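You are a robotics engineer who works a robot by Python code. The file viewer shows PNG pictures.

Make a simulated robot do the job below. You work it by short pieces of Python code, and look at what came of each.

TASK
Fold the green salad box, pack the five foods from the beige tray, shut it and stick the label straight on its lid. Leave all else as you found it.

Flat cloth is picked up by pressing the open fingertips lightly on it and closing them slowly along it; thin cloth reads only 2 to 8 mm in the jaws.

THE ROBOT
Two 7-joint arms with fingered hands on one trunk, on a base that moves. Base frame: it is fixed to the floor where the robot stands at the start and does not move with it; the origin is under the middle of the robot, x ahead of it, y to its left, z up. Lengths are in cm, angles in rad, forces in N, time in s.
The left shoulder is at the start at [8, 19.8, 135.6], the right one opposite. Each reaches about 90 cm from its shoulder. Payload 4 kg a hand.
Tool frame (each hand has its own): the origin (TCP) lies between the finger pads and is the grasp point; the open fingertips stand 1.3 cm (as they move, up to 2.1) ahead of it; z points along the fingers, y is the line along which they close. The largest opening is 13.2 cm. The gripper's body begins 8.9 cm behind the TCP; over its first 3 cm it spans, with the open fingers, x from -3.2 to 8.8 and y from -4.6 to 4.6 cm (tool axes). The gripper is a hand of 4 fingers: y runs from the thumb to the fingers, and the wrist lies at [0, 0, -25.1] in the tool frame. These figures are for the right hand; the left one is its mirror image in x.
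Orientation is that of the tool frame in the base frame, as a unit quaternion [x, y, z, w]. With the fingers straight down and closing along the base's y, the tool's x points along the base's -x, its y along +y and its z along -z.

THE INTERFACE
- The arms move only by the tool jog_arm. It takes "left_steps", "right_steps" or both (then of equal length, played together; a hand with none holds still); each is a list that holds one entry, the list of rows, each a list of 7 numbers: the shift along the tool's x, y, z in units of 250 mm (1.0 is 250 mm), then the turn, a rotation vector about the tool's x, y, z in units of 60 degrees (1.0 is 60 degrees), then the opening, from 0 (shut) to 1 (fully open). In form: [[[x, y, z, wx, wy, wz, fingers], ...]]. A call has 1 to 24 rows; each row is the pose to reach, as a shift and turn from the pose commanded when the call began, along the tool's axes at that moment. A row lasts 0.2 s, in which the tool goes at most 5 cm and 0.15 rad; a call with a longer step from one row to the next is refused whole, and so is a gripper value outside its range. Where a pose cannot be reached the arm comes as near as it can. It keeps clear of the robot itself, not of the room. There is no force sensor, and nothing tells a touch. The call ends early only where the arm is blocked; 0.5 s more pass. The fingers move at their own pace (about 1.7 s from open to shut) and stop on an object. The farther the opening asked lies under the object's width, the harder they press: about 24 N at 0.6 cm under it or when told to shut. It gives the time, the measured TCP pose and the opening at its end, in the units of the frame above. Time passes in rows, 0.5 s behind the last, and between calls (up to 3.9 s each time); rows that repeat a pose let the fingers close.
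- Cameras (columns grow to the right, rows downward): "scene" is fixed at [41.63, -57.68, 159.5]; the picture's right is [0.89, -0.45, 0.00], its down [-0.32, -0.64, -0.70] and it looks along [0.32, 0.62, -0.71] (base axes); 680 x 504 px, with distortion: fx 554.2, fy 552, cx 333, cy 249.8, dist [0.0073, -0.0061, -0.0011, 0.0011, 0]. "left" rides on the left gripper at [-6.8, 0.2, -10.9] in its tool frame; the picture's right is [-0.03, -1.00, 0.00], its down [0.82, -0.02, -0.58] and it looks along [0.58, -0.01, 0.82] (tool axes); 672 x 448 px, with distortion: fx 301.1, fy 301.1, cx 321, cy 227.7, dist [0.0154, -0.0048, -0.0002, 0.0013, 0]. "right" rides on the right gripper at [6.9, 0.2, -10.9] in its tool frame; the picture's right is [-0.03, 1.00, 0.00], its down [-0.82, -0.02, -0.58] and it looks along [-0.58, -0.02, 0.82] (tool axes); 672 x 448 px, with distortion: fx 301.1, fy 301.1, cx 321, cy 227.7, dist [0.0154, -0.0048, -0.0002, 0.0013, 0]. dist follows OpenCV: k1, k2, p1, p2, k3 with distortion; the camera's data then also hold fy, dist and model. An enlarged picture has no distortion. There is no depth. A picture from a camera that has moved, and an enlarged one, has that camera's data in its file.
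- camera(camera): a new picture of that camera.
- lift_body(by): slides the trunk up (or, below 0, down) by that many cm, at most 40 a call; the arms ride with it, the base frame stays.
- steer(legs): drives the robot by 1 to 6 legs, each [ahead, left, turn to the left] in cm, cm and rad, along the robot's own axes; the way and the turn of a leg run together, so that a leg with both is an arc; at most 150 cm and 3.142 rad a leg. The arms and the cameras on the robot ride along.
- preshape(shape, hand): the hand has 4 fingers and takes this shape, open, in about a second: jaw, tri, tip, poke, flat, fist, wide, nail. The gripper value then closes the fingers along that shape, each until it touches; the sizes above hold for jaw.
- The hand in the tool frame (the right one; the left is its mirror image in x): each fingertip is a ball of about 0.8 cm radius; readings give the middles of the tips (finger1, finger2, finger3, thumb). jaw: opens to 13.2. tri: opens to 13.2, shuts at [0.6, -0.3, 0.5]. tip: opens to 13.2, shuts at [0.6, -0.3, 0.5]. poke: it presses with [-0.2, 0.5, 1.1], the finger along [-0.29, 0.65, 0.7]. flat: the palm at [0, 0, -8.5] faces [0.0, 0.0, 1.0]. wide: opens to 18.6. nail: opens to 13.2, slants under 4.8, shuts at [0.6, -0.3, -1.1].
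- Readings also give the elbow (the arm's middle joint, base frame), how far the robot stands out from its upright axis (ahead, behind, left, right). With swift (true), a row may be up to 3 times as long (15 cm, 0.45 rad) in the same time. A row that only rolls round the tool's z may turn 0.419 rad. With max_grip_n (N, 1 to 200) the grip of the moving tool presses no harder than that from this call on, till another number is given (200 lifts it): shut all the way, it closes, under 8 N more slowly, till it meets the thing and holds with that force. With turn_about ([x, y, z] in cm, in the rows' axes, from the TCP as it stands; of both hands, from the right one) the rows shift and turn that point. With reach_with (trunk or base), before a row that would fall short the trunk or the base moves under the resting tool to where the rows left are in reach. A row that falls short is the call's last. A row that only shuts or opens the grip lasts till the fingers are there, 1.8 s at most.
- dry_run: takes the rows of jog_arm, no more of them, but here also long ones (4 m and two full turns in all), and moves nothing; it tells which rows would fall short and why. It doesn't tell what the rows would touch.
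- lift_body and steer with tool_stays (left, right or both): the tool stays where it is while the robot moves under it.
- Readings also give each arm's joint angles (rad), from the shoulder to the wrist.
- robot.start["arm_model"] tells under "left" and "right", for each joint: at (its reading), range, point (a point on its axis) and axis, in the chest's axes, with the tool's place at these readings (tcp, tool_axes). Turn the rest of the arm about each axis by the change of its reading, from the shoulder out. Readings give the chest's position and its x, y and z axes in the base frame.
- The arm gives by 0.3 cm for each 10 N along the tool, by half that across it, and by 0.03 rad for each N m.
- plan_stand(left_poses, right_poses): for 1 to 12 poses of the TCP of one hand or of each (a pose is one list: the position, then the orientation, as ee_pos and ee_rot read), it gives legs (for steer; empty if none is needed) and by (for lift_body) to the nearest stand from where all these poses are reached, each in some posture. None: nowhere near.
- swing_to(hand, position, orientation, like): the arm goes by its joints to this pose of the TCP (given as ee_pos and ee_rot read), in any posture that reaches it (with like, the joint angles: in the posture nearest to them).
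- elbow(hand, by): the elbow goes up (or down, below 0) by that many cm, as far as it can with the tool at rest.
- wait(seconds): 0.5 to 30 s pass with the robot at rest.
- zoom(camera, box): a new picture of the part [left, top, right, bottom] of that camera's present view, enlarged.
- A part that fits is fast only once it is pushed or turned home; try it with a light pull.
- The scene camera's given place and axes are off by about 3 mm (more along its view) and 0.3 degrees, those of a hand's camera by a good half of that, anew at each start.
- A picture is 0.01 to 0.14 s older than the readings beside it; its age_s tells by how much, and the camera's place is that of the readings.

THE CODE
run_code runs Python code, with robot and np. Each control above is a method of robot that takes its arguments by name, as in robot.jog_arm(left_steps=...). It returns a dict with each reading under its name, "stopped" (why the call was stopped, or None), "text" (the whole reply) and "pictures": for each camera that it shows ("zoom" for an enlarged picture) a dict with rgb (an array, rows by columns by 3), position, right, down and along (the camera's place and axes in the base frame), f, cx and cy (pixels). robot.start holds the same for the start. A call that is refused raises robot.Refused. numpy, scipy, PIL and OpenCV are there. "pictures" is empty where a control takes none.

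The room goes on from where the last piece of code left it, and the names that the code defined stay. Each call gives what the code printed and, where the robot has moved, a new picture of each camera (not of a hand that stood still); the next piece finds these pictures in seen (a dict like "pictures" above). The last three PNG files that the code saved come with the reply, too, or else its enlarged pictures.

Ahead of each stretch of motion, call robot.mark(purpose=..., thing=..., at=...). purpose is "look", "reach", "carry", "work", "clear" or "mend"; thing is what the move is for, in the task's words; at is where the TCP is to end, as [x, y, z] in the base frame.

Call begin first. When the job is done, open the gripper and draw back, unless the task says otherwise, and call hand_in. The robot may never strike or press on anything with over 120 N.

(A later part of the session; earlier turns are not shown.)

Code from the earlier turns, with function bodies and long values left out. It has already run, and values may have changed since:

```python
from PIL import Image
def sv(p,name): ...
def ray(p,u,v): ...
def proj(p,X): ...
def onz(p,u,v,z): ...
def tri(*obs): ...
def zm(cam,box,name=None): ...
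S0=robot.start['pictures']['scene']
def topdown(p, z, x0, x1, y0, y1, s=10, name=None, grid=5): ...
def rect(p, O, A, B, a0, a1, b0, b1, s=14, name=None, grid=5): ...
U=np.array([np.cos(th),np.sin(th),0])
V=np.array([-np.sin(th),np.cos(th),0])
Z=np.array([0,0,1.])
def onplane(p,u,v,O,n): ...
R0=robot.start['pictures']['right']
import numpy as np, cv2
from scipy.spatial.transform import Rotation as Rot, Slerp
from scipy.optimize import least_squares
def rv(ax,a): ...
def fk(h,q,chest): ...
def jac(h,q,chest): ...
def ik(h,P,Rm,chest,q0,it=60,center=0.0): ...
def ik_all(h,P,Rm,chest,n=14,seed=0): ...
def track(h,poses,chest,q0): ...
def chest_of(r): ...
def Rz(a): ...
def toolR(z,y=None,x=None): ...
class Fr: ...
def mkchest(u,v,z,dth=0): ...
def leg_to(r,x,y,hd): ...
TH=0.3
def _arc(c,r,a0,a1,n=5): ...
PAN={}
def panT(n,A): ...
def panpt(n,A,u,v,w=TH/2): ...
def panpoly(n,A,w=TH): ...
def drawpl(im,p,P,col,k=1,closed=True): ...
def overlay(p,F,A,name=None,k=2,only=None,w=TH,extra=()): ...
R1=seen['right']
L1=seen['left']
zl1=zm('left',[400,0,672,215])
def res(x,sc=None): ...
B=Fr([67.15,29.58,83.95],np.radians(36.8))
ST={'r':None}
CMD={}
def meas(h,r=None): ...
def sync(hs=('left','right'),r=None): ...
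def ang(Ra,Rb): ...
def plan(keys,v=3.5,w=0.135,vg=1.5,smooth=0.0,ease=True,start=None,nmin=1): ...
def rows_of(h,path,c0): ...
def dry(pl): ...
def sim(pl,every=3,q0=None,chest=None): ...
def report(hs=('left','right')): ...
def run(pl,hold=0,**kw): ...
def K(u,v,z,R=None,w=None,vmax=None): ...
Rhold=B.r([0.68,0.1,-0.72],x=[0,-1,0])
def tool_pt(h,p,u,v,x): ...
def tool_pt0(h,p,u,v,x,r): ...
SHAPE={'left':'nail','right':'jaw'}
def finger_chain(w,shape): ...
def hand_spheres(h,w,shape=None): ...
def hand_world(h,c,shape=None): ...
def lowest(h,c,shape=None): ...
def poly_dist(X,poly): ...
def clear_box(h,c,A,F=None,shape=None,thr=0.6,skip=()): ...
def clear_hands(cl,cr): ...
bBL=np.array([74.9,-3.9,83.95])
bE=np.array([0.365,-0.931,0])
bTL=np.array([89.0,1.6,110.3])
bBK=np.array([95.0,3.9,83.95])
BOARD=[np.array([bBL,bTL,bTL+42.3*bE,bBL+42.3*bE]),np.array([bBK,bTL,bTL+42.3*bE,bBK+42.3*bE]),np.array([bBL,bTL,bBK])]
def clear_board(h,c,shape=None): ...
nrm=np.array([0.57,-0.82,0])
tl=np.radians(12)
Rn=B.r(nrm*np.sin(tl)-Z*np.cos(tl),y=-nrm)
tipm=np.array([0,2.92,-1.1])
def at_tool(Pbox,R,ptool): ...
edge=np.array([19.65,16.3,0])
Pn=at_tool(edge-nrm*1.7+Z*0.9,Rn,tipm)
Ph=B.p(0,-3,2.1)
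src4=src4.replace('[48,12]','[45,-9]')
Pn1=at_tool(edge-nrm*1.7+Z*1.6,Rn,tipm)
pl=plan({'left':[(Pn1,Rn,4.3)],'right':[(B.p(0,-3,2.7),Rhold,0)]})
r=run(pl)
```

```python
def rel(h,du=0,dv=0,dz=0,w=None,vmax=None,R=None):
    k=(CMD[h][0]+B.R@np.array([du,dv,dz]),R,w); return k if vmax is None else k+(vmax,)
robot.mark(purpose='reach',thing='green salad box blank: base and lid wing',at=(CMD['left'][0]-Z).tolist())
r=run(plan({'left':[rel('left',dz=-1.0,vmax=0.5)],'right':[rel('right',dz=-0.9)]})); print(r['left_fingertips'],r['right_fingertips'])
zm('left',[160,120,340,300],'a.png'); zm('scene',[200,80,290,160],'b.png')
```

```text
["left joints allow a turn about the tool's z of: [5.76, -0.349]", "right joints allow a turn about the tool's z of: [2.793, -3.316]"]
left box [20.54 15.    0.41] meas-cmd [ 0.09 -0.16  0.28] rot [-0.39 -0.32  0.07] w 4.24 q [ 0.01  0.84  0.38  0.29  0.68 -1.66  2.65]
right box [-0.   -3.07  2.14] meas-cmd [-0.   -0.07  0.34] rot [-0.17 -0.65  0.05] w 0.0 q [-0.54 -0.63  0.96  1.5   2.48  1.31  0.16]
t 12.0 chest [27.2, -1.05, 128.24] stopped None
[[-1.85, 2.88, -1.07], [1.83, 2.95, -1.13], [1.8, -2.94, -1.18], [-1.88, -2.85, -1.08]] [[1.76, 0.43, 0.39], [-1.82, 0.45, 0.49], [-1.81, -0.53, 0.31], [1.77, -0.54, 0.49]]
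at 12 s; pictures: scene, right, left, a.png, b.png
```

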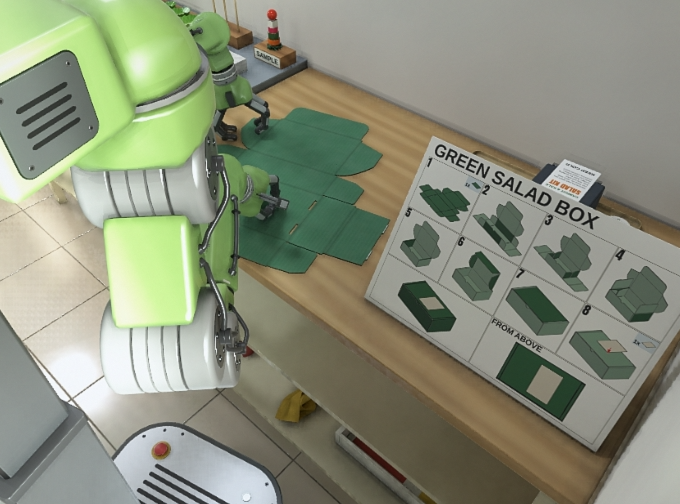

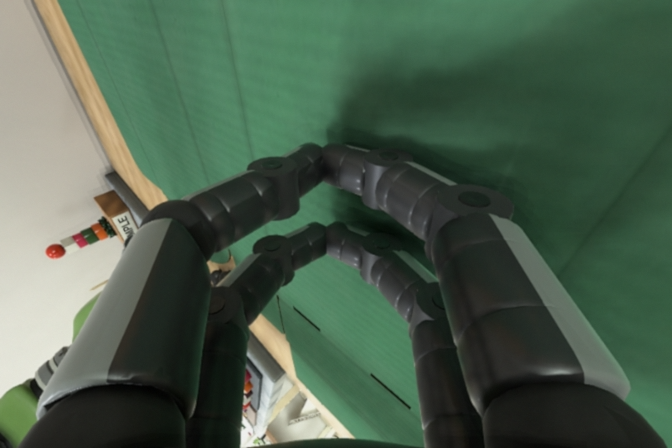

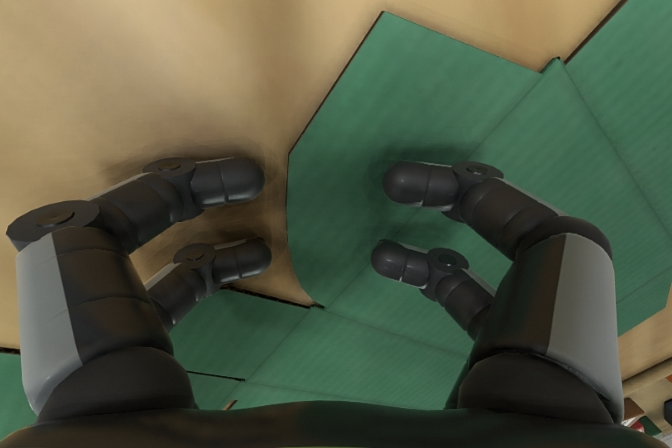

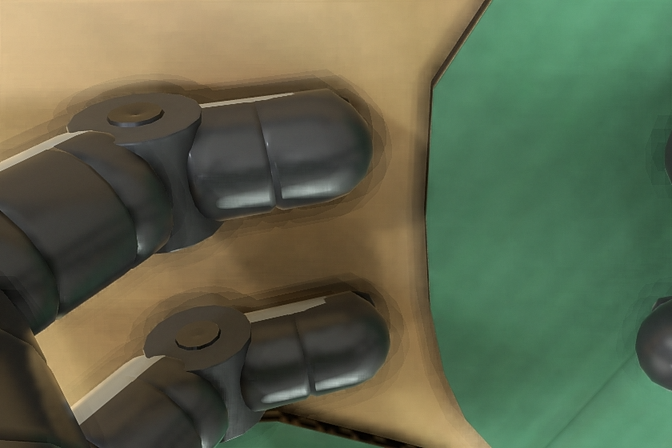

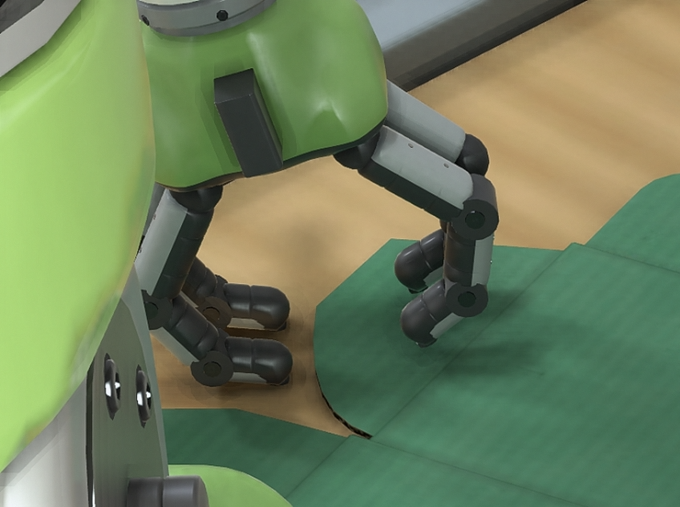

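```python
robot.mark(purpose='work',thing='fold the box: get under the lid wing',at=(CMD['left'][0]+B.R@nrm*2.4).tolist())
r=run(plan({'left':[rel('left',*(nrm*2.4+Z*0.05),vmax=0.6)]},ease=False)); print(r['left_fingertips'],r['right_fingertips'])
zm('left',[160,120,340,300],'a.png'); zm('scene',[200,80,290,160],'b.png')
```

```text
["left joints allow a turn about the tool's z of: [5.585, -0.349]"]
left box [21.96 13.18  0.43] meas-cmd [ 0.15 -0.01  0.25] rot [-0.05 -0.1   0.07] w 4.35 q [-0.02  1.04  0.15  0.25  0.63 -1.56  2.63]
right box [ 0.08 -3.15  2.1 ] meas-cmd [ 0.08 -0.15  0.3 ] rot [-0.11 -0.33  0.15] w 0.0 q [-0.54 -0.63  0.96  1.5   2.48  1.31  0.15]
t 13.3 chest [27.23, -1.07, 128.21] stopped None
[[-1.81, 3.0, -1.14], [1.83, 3.07, -1.09], [1.8, -2.94, -1.18], [-1.88, -2.85, -1.08]] [[1.76, 0.43, 0.39], [-1.82, 0.45, 0.49], [-1.81, -0.53, 0.31], [1.77, -0.54, 0.49]]
at 13 s; pictures: scene, left, a.png, b.png
```

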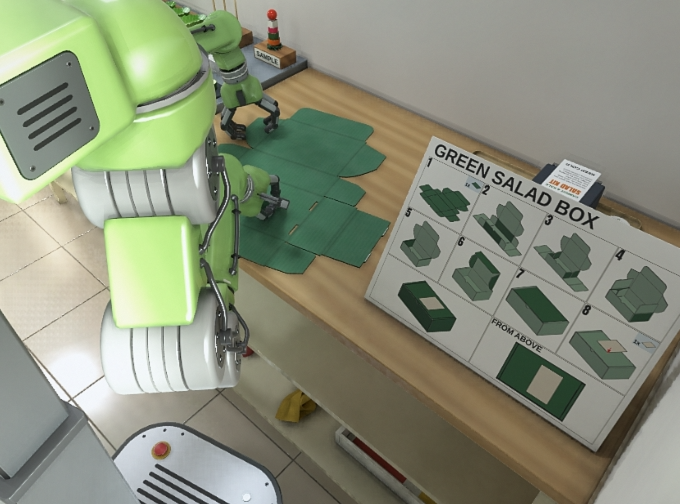

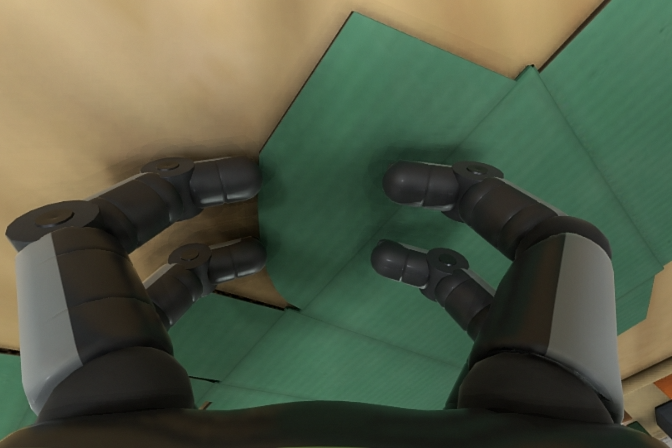

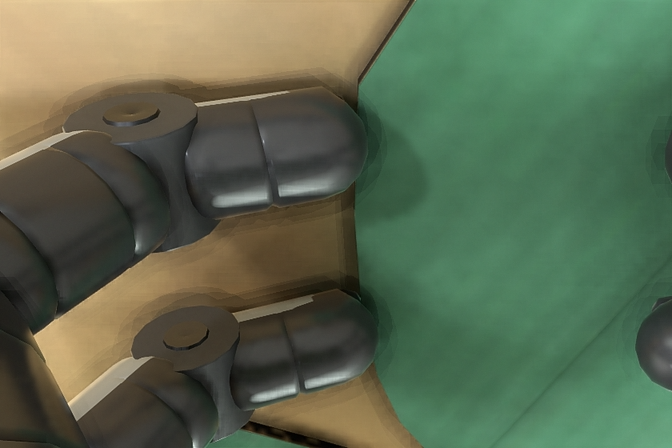

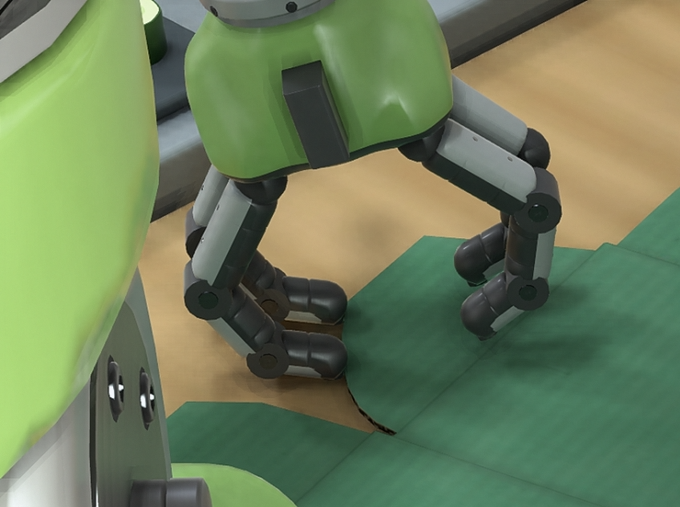

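```python
zm('left',[215,140,300,215],'a.png'); zm('left',[220,215,305,290],'b.png')
pL=zm('left',[200,0,672,330]); overlay(pL,B,{},'c.png')
```

```text
at 13 s; pictures: a.png, b.png, c.png
```

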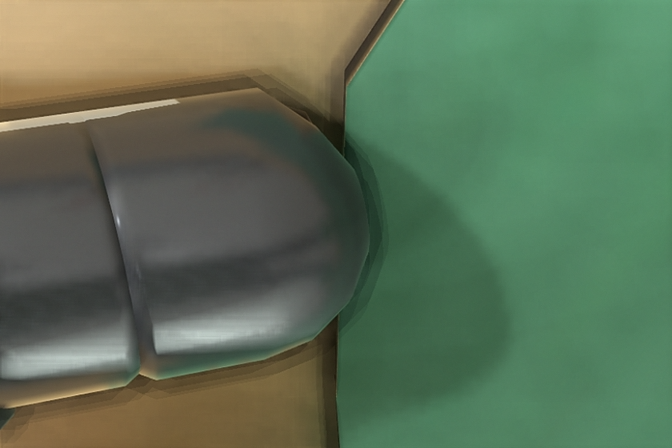

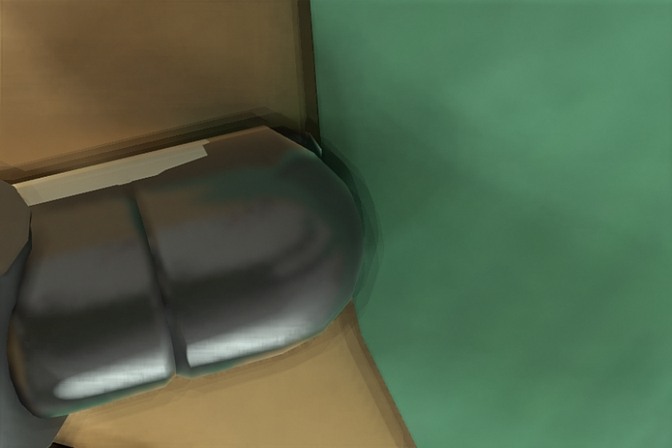

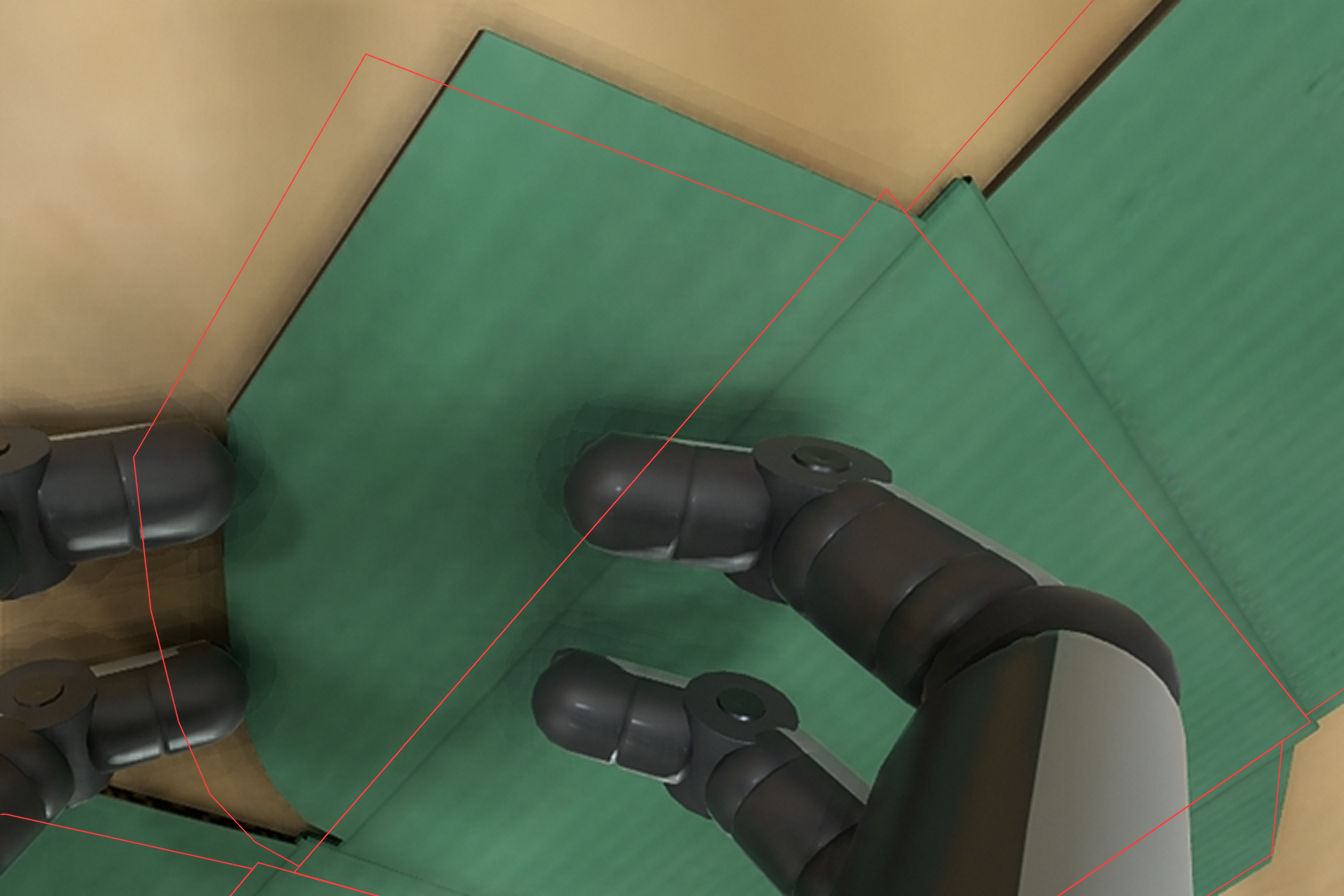

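```python
def fitbox(obs,A={},F0=None,free=(),fixpose=False,verbose=True,k=2):
    """obs: (pic,panel,(u,v[,w]),(px,py)) with pixel coords in k-times picture"""
    F0=F0 or B
    def unpack(x):
        F=F0 if fixpose else Fr([x[0],x[1],F0.o[2]],x[2]); AA=dict(A); AA.update({n:x[3+i] for i,n in enumerate(free)}); return F,AA
    def res(x):
        F,AA=unpack(x); o=[]
        for p,n,pt,uv in obs:
            P=F.p(panpt(n,AA,pt[0],pt[1],pt[2] if len(pt)>2 else TH)); d=np.linalg.norm(P-p['position'])
            o+=list((proj(p,P)[0]-(np.array(uv)+.5)/k+.5)*d/p['f'])
        return np.r_[o,1e-4*(x-x0)]
    x0=np.array([F0.o[0],F0.o[1],F0.th]+[A.get(n,0) for n in free],float)
    s=least_squares(res,x0); F,AA=unpack(s.x)
    if verbose: print('pose',F.o,'%.2f deg'%np.degrees(F.th),'in old frame',F0.inv(F.o),{n:round(AA[n],1) for n in free},'res',np.linalg.norm(s.fun[:2*len(obs)].reshape(-1,2),axis=1))
    return F,AA
B1,_=fitbox([(pL,'wingL',(27.1,17.6),(486,32)),(pL,'wingL',(21.6,17.6),(231,413)),(pL,'lid',(30.05,11.0),(965,181)),(pL,'lid',(30.05,-11),(1318,725)),(pL,'wingL',(15.3,11),(340,842))])
# table front edge from the earlier hand pictures
e1=onz(zl1,0,83,83.95); e2=onz(zl1,160,140,83.95); e3=onz(zl1,415,232,83.95); e4=onz(R1,0,82,83.95); e5=onz(L1,301,22,83.95)
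print([B1.inv(e) for e in (e1,e2,e3,e4,e5)], e1,e3,e4,e5)
ps=zm('scene',[200,80,420,290]); overlay(ps,B1,{},'a.png')
```

```text
pose [67.52 29.85 83.95] 34.95 deg in old frame [ 0.46 -0.    0.  ] {} res [0.16 0.21 0.07 0.3  0.11]
[array([-6.2 , 32.23,  0.  ]), array([-7.38, 27.41,  0.  ]), array([-9.54, 18.69,  0.  ]), array([-21.4 , -25.02,   0.  ]), array([-5.46, 34.99,  0.  ])] [43.97 52.72 83.95] [48.99 39.71 83.95] [64.3  -2.91 83.95] [43.   55.41 83.95]
at 13 s; pictures: a.png
```

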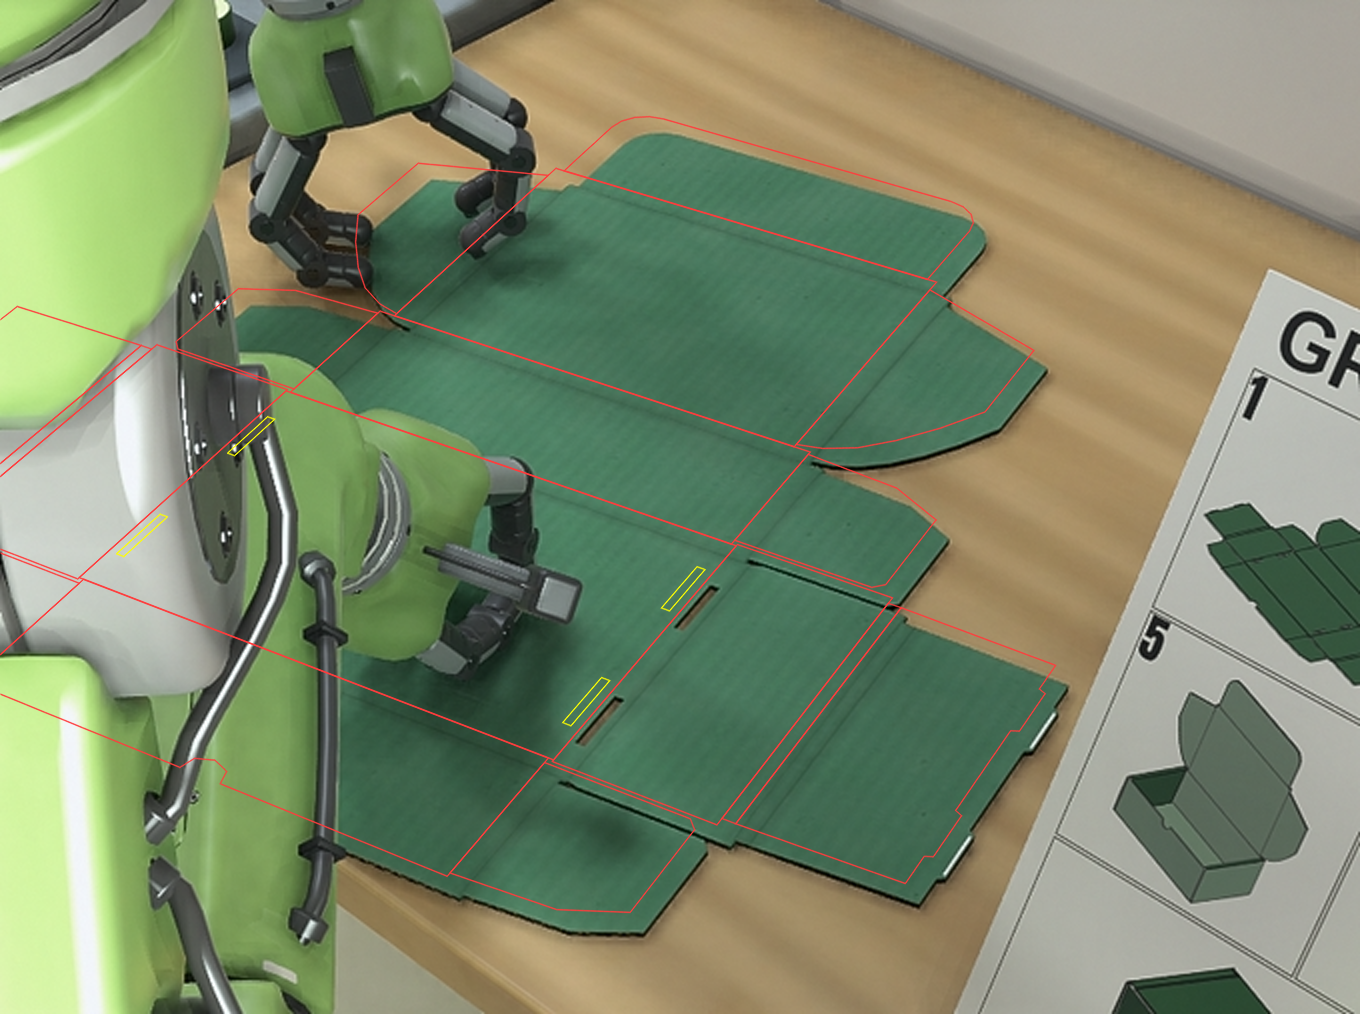

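```python
B0=Fr([67.15,29.58,83.95],np.radians(36.8))
uvs=[(a,b) for a in (-15,0,15,30) for b in (-20,0,20)]
px=[proj(S0,np.array([67.4,28.95,83.8])+a*U+b*V)[0] for a,b in uvs]; X3=[B0.p(a,b,TH) for a,b in uvs]
def corr(p,x):
    q=dict(p); Rm=Rot.from_rotvec(x[:3]).as_matrix()
    for k_ in ('right','down','along'): q[k_]=Rm@np.array(p[k_])
    q['position']=np.array(p['position'])+x[3:]; return q
s=least_squares(lambda x: np.r_[((proj(corr(S0,x),X3)-px)/0.5).ravel(),x[:3]/0.005,x[3:]/0.4],np.zeros(6)); SC=s.x; print(np.degrees(SC[:3]),SC[3:],np.abs(s.fun[:24]).max()*0.5)
def zm(cam,box=None,name=None):
    if box is None: p=robot.camera(camera=cam)['pictures'][cam]
    else: p=robot.zoom(camera=cam,box=[int(b) for b in box])['pictures']['zoom']
    if cam=='scene': p=corr(p,SC)
    if name: sv(p,name)
    return p
def tips(h,r=None):
    r=r or ST['r']; P,R=meas(h,r); return P+np.array(r[h+'_fingertips'])@R.T
ps=zm('scene',[200,80,420,290]); im=overlay(ps,B1,{})
for t in list(tips('left'))+list(tips('right')):
    uv=proj(ps,t)[0]*2+0.5; cv2.circle(im,(int(uv[0]),int(uv[1])),3,(255,255,0),-1)
Image.fromarray(im).save('a.png')
B=B1
```

```text
[0.11 0.   0.12] [-0.06  0.45  0.25] 0.16980772317032233
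at 13 s; pictures: a.png
```

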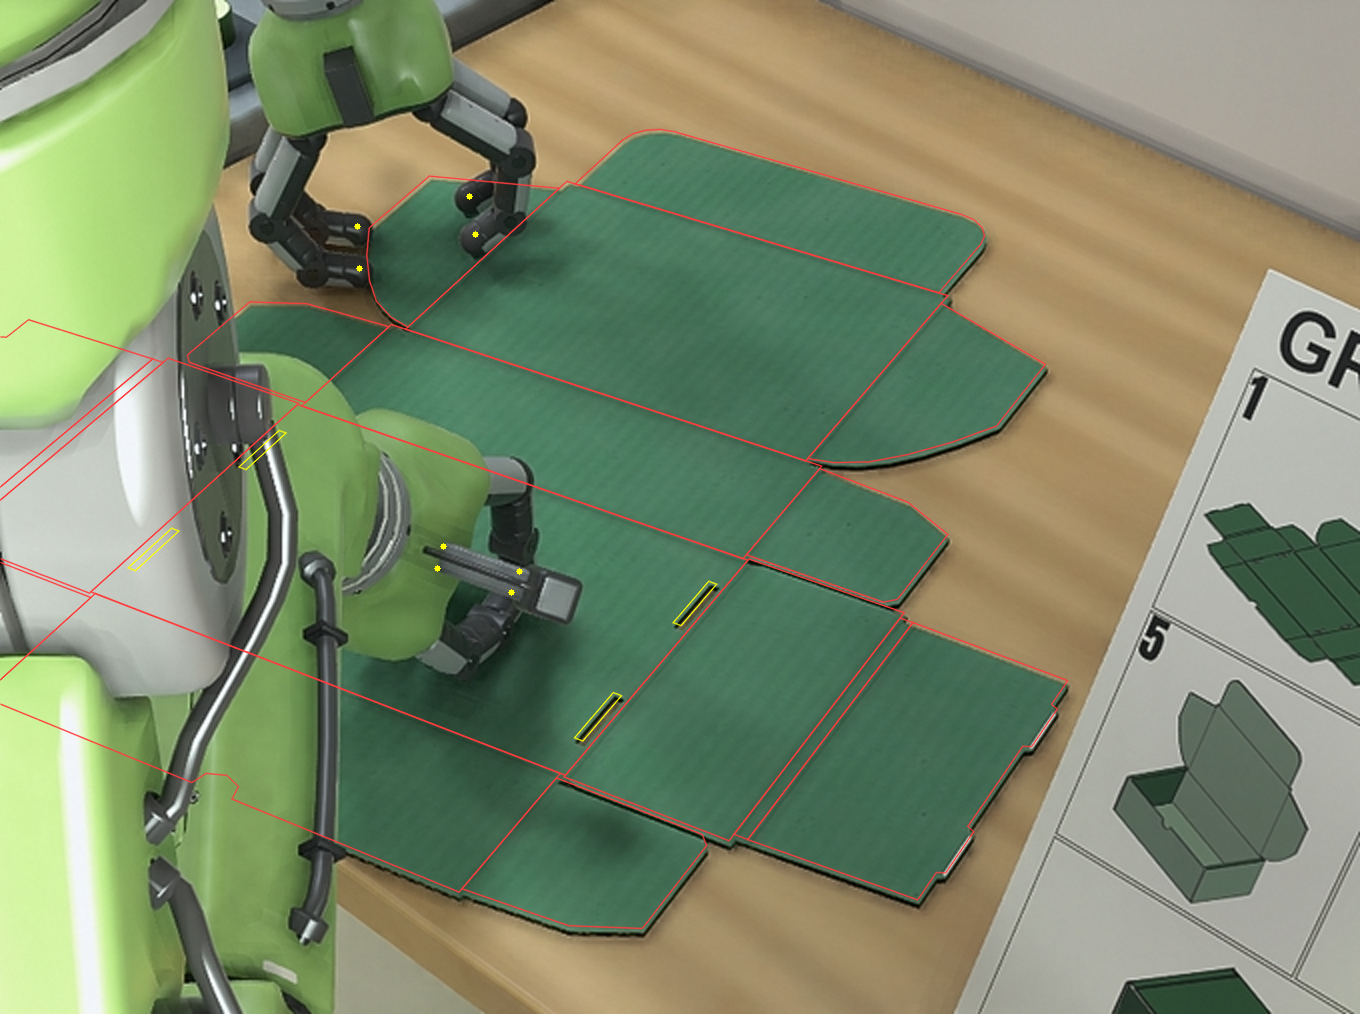

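```python
def tipoff(w,side=1,shape='jaw',x=0):
    t=finger_chain(w,shape)[3]; return np.array([x,side*t[0],t[1]])
Rhk=B.r([0.78,0.1,-0.62],x=[0,-1,0])
print(B.R.T@Rhk)
def hk(u,v,z,w=4.5,vmax=None):
    k=(at_tool([u,v,z],Rhk,tipoff(w)),Rhk,w); return k if vmax is None else k+(vmax,)
def wingpose(phi,d,w=7.0,uv=(22.0,15.4),gap=0.0,lid=0):
    A={'back':phi,'lid':lid}; Rp,_=panT('wingL',A); n=Rp@Z
    R=B.r(d,y=-n); c=panpt('wingL',A,uv[0],uv[1],-0.85-gap)
    return (at_tool(c,R,tipoff(w)),R,w)
d0=np.array([0.38,-0.64,-0.67])
Re=B.r(d0,y=[0,0,-1]); dh=np.array([0.51,-0.86,0])
Pe=(at_tool(np.array([20.0,16.6,1.6])-dh*1.8,Re,tipoff(7.5)),Re,7.5)
keys={'left':[rel('left',-0.4,0.6,1.2),Pe,None,None,None],'right':[rel('right',dz=2),hk(-14,10,3.0),hk(-17.2,11.5,1.5),hk(-17.0,11.5,-1.9),hk(-13.5,11.5,-1.9)]}
pl=plan(keys,smooth=0.4); q1=sim(pl); print(dry(pl))
for c in pl['right']: print(B.inv(c[0]),round(c[2],1),clear_box('right',c,{}),'|',end='')
print()
for c in pl['left'][:8]: print(clear_box('left',c,{}),lowest('left',c))
arc=[wingpose(p,d0+np.array([0,-0.1,0.1])*min(p/45,1)) for p in range(15,131,10)]
pa=plan({'left':arc},start={'left':Pe}); sim(pa,q0=q1)
for p,c in zip(range(15,131,10),arc): print(p,clear_box('left',c,{'back':p},shape='jaw'),clear_box('right',(B.p(0,-3,2.1),Rhold,0),{'back':p},skip=('base',)),clear_hands(c,(B.p(0,-3,2.1),Rhold,0)))
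```

```text
[[ 0.08 -0.62  0.78]
 [-1.   -0.    0.1 ]
 [-0.06 -0.78 -0.62]]
left 10 rows; max err 0.00 cm 0.000 rad
   0 [-0.01  0.98  0.22  0.27  0.65 -1.61  2.65] 0.00 elbow [-12.  18.  32.]
   3 [ 0.13  0.62  0.57  0.42  1.02 -1.67  2.46] 0.00 elbow [-17.  22.  28.]
   6 [ 0.24  0.55  0.57  0.47  1.32 -1.65  2.26] 0.00 elbow [-19.  24.  26.]
   9 [ 0.24  0.55  0.56  0.47  1.32 -1.65  2.26] 0.00 elbow [-19.  24.  26.]
right 10 rows; max err 0.00 cm 0.000 rad
   0 [-0.55 -0.63  0.98  1.51  2.46  1.36  0.14] 0.00 elbow [-43. -22.  16.]
   3 [-0.93 -0.65  0.96  1.57  2.1   1.52  0.44] 0.00 elbow [-43. -23.  16.]
   6 [-1.28 -0.55  0.93  1.47  1.78  1.75  0.64] 0.00 elbow [-42. -21.  16.]
   9 [-1.22 -0.46  0.82  1.39  1.85  1.6   0.74] 0.00 elbow [-42. -20.  15.]
every row is in reach
left fingertips at the last pose, as now bent (base frame): [[73.0, 57.5, 88.3], [71.4, 54.3, 88.2], [75.1, 52.6, 92.7], [76.6, 55.9, 92.7]]
right fingertips at the last pose, as now bent (base frame): [[51.8, 30.7, 84.4], [49.5, 33.4, 84.6], [50.0, 33.8, 85.3], [52.4, 31.0, 85.0]]
[-0.66 -2.71  3.15] 0.0 {} |[-2.56 -0.77  4.19] 0.8 {} |[-4.94  1.66  4.64] 1.6 {} |[-7.33  4.1   5.07] 2.5 {} |[-9.72  6.53  5.51] 3.3 {} |[-12.13   8.93   5.87] 4.2 {} |[-14.73  10.68   5.2 ] 4.5 {} |[-15.96  11.36   2.9 ] 4.5 {} |[-14.16  11.38   1.27] 4.5 {} |[-12.5   11.38   1.2 ] 4.5 {} |
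{} (np.float64(0.7228484132941588), 'tip+')
{'wingL': (0.05, 'tip+')} (np.float64(-0.7987602209215083), 'tip+')
{'wingL': (0.38, 'tip+')} (np.float64(-0.43082669114413363), 'tip+')
{} (np.float64(-0.07273255072097129), 'tip+')
{} (np.float64(0.286792710032131), 'tip+')
{} (np.float64(0.623889381411189), 'tip+')
{} (np.float64(0.7907780405071918), 'tip+')
{} (np.float64(0.7999999642740789), 'tip+')
left 19 rows; max err 0.00 cm 0.000 rad
   0 [ 0.23  0.56  0.55  0.48  1.32 -1.65  2.2 ] 0.00 elbow [-19.  24.  26.]
   3 [ 0.21  0.55  0.52  0.58  1.38 -1.68  1.87] 0.00 elbow [-19.  23.  25.]
   6 [ 0.24  0.38  0.64  0.76  1.49 -1.83  1.63] 0.00 elbow [-22.  23.  23.]
   9 [ 0.27  0.21  0.74  0.94  1.6  -1.97  1.38] 0.00 elbow [-25.  23.  21.]
   12 [ 0.32  0.03  0.83  1.14  1.7  -2.11  1.12] 0.00 elbow [-29.  23.  19.]
   15 [ 0.4  -0.19  0.88  1.35  1.82 -2.25  0.81] 0.00 elbow [-34.  22.  17.]
   18 [ 0.49 -0.35  0.86  1.5   1.89 -2.33  0.45] 0.00 elbow [-39.  20.  16.]
15 {'wingL': (-0.83, 'mid+')} {} (20.6, 'tip-', 'mid-')
25 {'wingL': (-0.97, 'mid+')} {} (18.7, 'mid-', 'prox-')
35 {'wingL': (-1.02, 'mid+')} {} (16.8, 'dist-', 'prox-')
45 {'wingL': (-1.09, 'mid+')} {} (15.3, 'tip-', 'prox-')
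55 {'wingL': (-0.99, 'mid+')} {} (14.1, 'tip-', 'prox-')
65 {'wingL': (-0.85, 'mid+')} {} (13.5, 'tip-', 'prox-')
75 {'wingL': (-0.97, 'mid+')} {} (13.0, 'tip-', 'prox-')
85 {'wingL': (-1.01, 'mid+')} {} (12.6, 'tip-', 'prox-')
95 {'wingL': (-0.97, 'mid+')} {} (12.7, 'tip-', 'prox-')
105 {'wingL': (-0.57, 'mid+')} {} (12.9, 'tip-', 'palm')
115 {'wingL': (-0.03, 'mid+')} {} (13.5, 'tip-', 'palm')
125 {'wingL': (0.05, 'tip+')} {'lid': (0.23, 'prox-')} (14.3, 'tip-', 'palm')
at 13 s; pictures: scene
```

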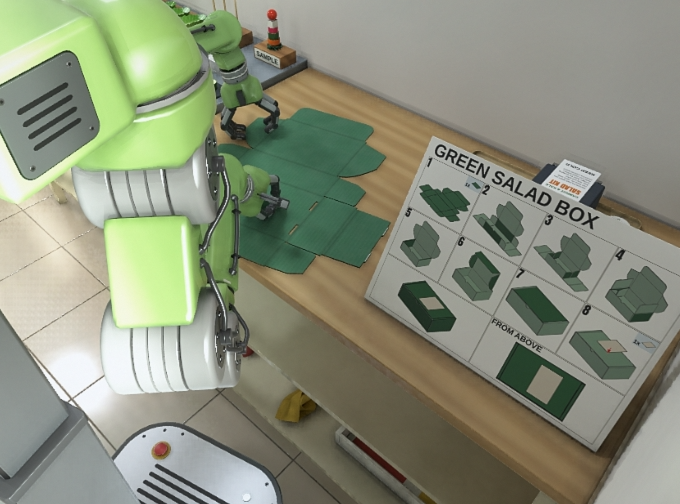

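```python
Pe=(at_tool(np.array([20.0,16.6,2.0])-dh*2.2,Re,tipoff(7.5)),Re,7.5)
Pm=(Pe[0]+Z*0.8,Slerp([0,1],Rot.from_matrix([CMD['left'][1],Re]))(0.5).as_matrix(),5.5)
keys={'left':[rel('left',-0.5,0.7,2.0),Pe,None,None,None,None],'right':[rel('right',dz=2),hk(-14,10,3.0),hk(-17.2,11.5,1.5,vmax=2.5),hk(-17.0,11.5,-1.9,vmax=2),hk(-13.5,11.5,-1.9,vmax=1.5),hk(-13.2,11.5,4.0,vmax=1.5)]}
pl=plan(keys,smooth=0.3)
print([round(lowest('left',c,'jaw')[0],1) for c in pl['left']])
robot.mark(purpose='work',thing='fold the box: lift the blank by its front wall to open a gap under the lid',at=pl['right'][-1][0].tolist())
r=run(pl); print(r['left_fingertips'],r['right_fingertips'])
ps=zm('scene',[190,80,420,290],'a.png')
```

```text
[np.float64(-1.0), np.float64(-0.1), np.float64(0.2), np.float64(0.5), np.float64(0.7), np.float64(1.0), np.float64(1.2), np.float64(1.2), np.float64(1.2), np.float64(1.2), np.float64(1.2), np.float64(1.2), np.float64(1.2), np.float64(1.2), np.float64(1.2), np.float64(1.2), np.float64(1.2)]
["left joints allow a turn about the tool's z of: [5.411, -0.873]", "right joints allow a turn about the tool's z of: [2.618, -3.84]"]
left box [20.1  16.55  6.12] meas-cmd [ 0.13 -0.11 -0.09] rot [-0.16 -0.16  0.05] w 7.29 q [ 0.25  0.52  0.64  0.43  1.32 -1.65  2.25]
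right box [-12.19  11.38   7.01] meas-cmd [ 0.02 -0.01 -0.09] rot [ 0.08  0.15 -0.11] w 4.35 q [-1.22 -0.53  1.    1.42  1.82  1.72  0.59]
t 17.8 chest [27.29, -1.04, 128.15] stopped None
[[-1.8, 4.59, 0.52], [1.85, 4.5, 0.55], [1.84, -4.49, 0.44], [-1.84, -4.62, 0.51]] [[1.88, 3.01, 0.5], [-1.71, 3.06, 0.49], [-1.8, -3.0, 0.51], [1.8, -3.01, 0.58]]
at 18 s; pictures: scene, right, left, a.png
```

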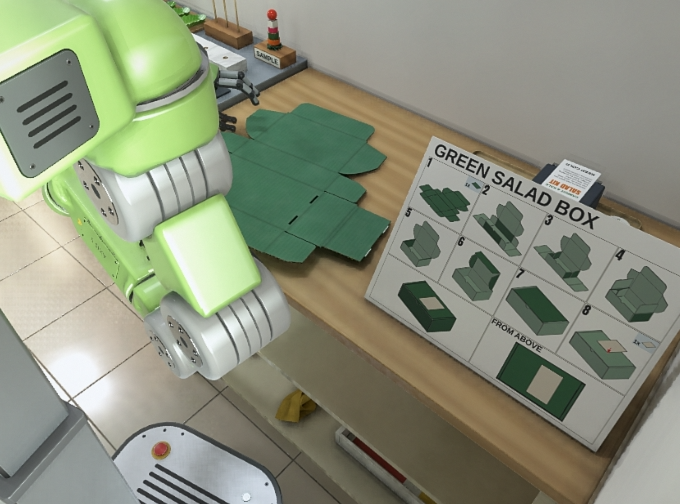

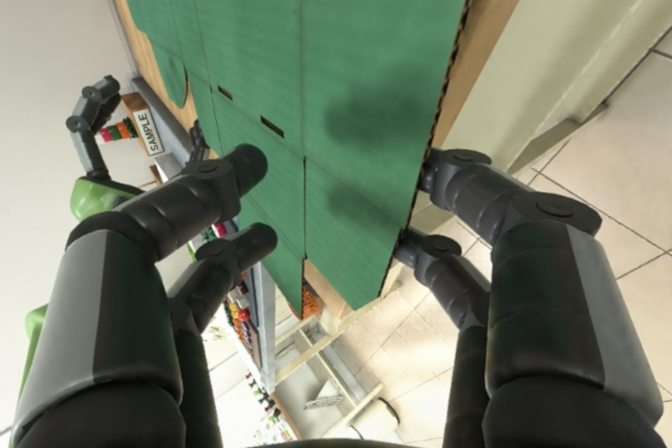

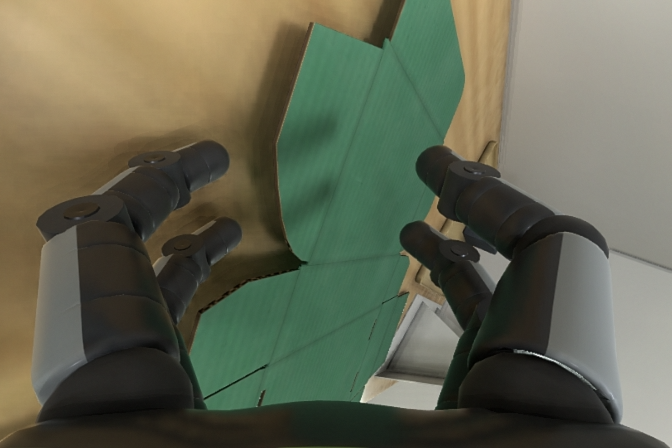

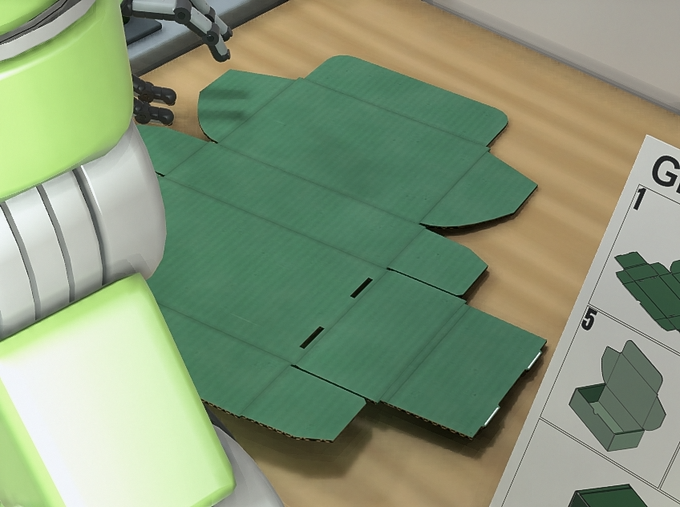

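```python
src4=src4.replace('0.5+0.75*np.sin(np.pi*w/13.2)','0.5'); exec(src4)
pl_=seen['left']
for a,b in (((313,22.5),(232,70)),((278,145),(200,93)),((303,263),(216,143))):
    X,e=tri((pl_,*a),(ps,*b)); print(B.inv(X),e)
print(B.inv(tips('left')))
for h,pts in (('left',[((153,160),-2.7),((82,213),-2.95),((180,247),0.9),((478,170),-2.7)]),('right',[((465,157),2.7),((557,207),2.95),((440,247),-0.9),((207,167),2.7)])):
    for (u,v),x in pts: print(h,tool_pt(h,seen[h],u,v,x))
print(finger_chain(7.4,'jaw'),finger_chain(4.4,'jaw'))
```

```text
[27.46 16.92  2.33] [0.03397170902483608, 0.03397170902484066]
[21.91 16.97  2.73] [0.06121505614354052, 0.06121505614353099]
[15.45 10.86  2.49] [0.07836949361106042, 0.07836949361107635]
[[20.28 19.77  2.35]
 [17.19 17.83  2.4 ]
 [20.21 12.75  9.17]
 [23.44 14.52  9.23]]
left [-2.7   5.73 -1.49]
left [-2.95  5.6  -5.18]
left [ 0.9   5.65 -1.65]
left [-2.7  -5.12 -1.7 ]
right [ 2.7   5.31 -0.67]
right [ 2.95  5.98 -4.49]
right [-0.9   4.98 -1.24]
right [ 2.7  -3.76 -0.98]
(array([ 2.5, -9.6]), array([ 5.98, -5.21]), array([ 5.08, -1.72]), array([4.5, 0.5])) (array([ 2.5, -9.6]), array([ 5.47, -4.85]), array([ 4.04, -1.55]), array([3. , 0.5]))
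at 18 s; pictures: none, as the robot has not moved
```

```python
SHAPE['left']='jaw'
def le(u,v,z,vmax=None):
    k=(at_tool([u,v,z],Re,tipoff(7.4)),Re,7.5); return k if vmax is None else k+(vmax,)
robot.mark(purpose='work',thing='fold the box: get under the lid wing',at=le(20.9,13.9,1.3)[0].tolist())
pl=plan({'left':[le(19.2,17.8,1.25,1.5),le(20.9,13.9,1.3,1.2)],'right':[hk(-13.1,11.5,4.8),None]},ease=False)
r=run(pl)
ps=zm('scene',[190,80,300,162],'a.png')
```

```text
["left joints allow a turn about the tool's z of: [5.236, -0.873]", "right joints allow a turn about the tool's z of: [2.618, -3.84]"]
left box [22.3  11.52  5.07] meas-cmd [ 0.06 -0.11  0.09] rot [-0.16 -0.16  0.05] w 7.29 q [ 0.15  0.62  0.52  0.38  1.26 -1.51  2.22]
right box [-11.63  11.53   7.43] meas-cmd [-0.04  0.08 -0.07] rot [ 0.08  0.15 -0.11] w 4.35 q [-1.2  -0.52  1.01  1.42  1.83  1.72  0.57]
t 19.4 chest [27.31, -1.05, 128.15] stopped None
at 19 s; pictures: scene, right, left, a.png
```

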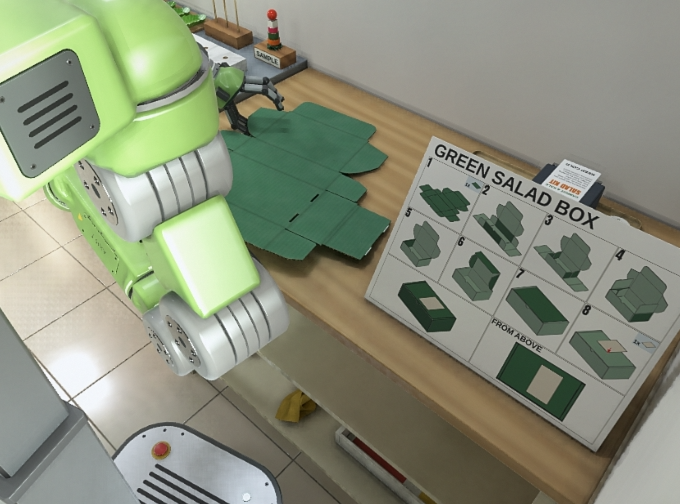

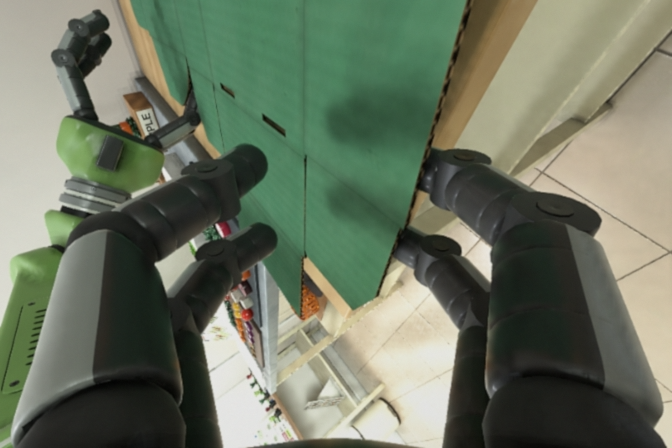

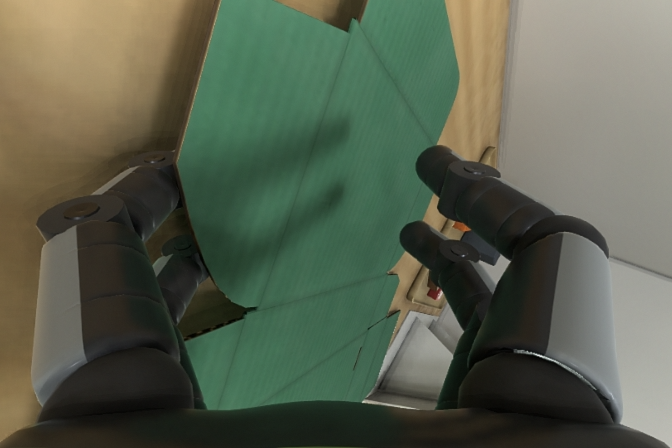

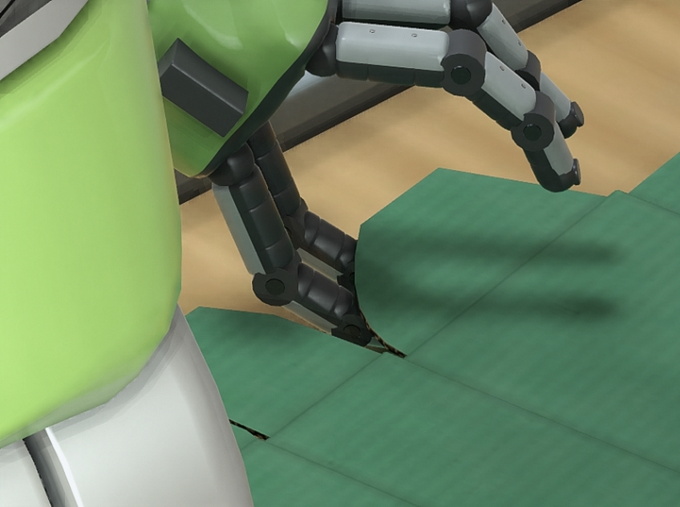

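```python
robot.mark(purpose='reach',thing='hold the base of the box down',at=B.p(-2,0,1.6).tolist())
keys={'right':[hk(-13.6,11.5,-1.3,vmax=2),hk(-17.4,11.5,-1.4,vmax=2),hk(-17.4,11,2.5,4.0),K(-8,4,6,Rhold,1.5),K(-2,0,4.2,Rhold,0),K(-2,0,1.55,Rhold,0,1.0)]}
pl=plan(keys,smooth=0.35); print([round(lowest('right',c)[0],1) for c in pl['right']])
r=run(pl)
ps=zm('scene',[190,80,420,290]); overlay(ps,B,{'back':10},'a.png')
```

```text
[np.float64(2.9), np.float64(0.9), np.float64(-1.0), np.float64(-2.2), np.float64(-2.2), np.float64(-0.5), np.float64(1.8), np.float64(2.6), np.float64(3.2), np.float64(3.4), np.float64(2.8), np.float64(2.1), np.float64(1.1), np.float64(0.1), np.float64(-0.4)]
["right joints allow a turn about the tool's z of: [2.793, -3.491]"]
left box [22.24 11.5   5.1 ] meas-cmd [-0.01 -0.13  0.12] rot [-0.28 -0.56 -0.03] w 7.32 q [ 0.15  0.63  0.51  0.38  1.26 -1.5   2.21]
right box [-2.17 -0.08  1.92] meas-cmd [-0.17 -0.08  0.37] rot [-0.26  0.12 -0.06] w 0.0 q [-0.66 -0.59  0.92  1.51  2.37  1.39  0.24]
t 22.9 chest [27.22, -1.2, 128.21] stopped None
at 23 s; pictures: scene, right, a.png
```

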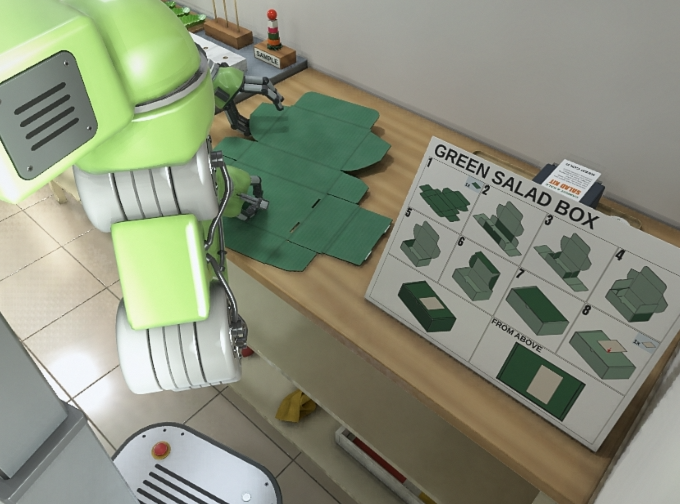

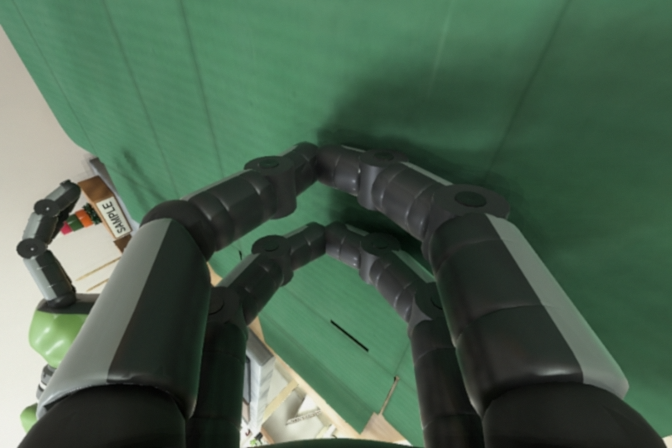

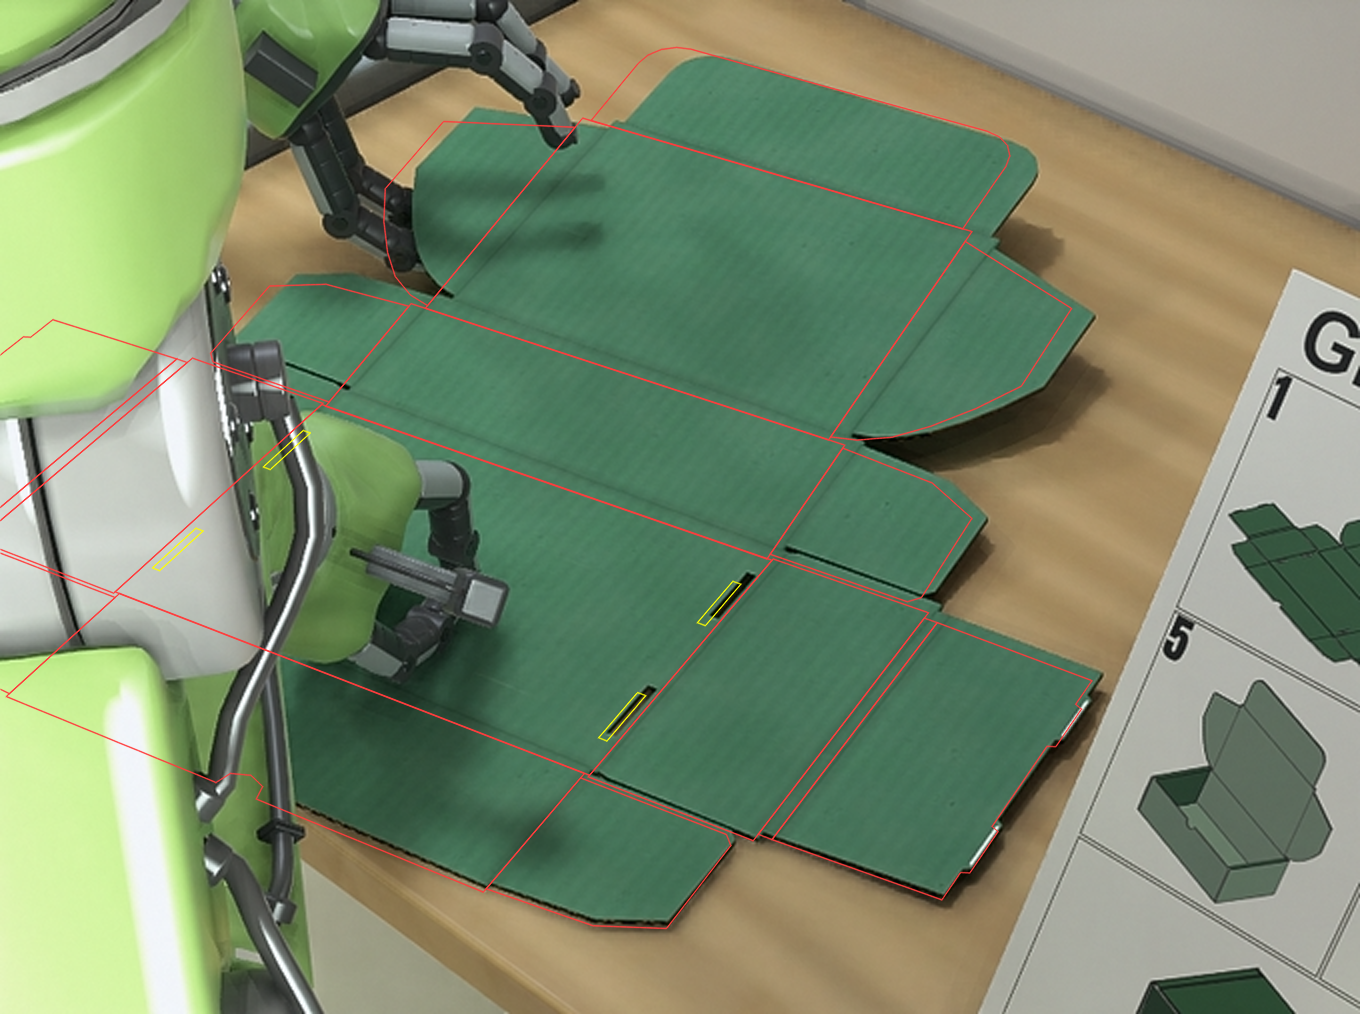

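```python
B2,A=fitbox([(ps,'inR',(7.1,-27.67),(1102,676)),(ps,'inR',(-7.1,-27.67),(943,893)),(ps,'earFR',(-13.4,-19.05),(668,920)),(ps,'earFR',(-14.6,-16.5),(595,917)),(ps,'earBR',(13.4,-19.05),(987,519)),(ps,'wingR',(27.1,-17.6),(1095,317)),(ps,'wingR',(21.6,-17.6),(1046,385)),(ps,'wingL',(27.1,17.6),(474,108)),(ps,'wingL',(21.6,17.6),(416,168)),(ps,'lid',(30.05,-11),(998,241))],A={'back':10},free=('back','lid','wingL'))
overlay(ps,B2,A,'a.png'); overlay(zm('left'),B2,A,'b.png')
print(B2.inv(tips('left')))
```

```text
pose [68.48 30.26 83.95] 33.31 deg in old frame [ 1.02 -0.22  0.  ] {'back': np.float64(10.3), 'lid': np.float64(-2.9), 'wingL': np.float64(7.3)} res [0.17 0.1  0.07 0.12 0.17 0.04 0.26 0.11 0.08 0.04]
[[21.   15.53  1.33]
 [17.96 13.51  1.35]
 [21.07  8.54  8.16]
 [24.26 10.39  8.24]]
at 23 s; pictures: a.png, b.png
```

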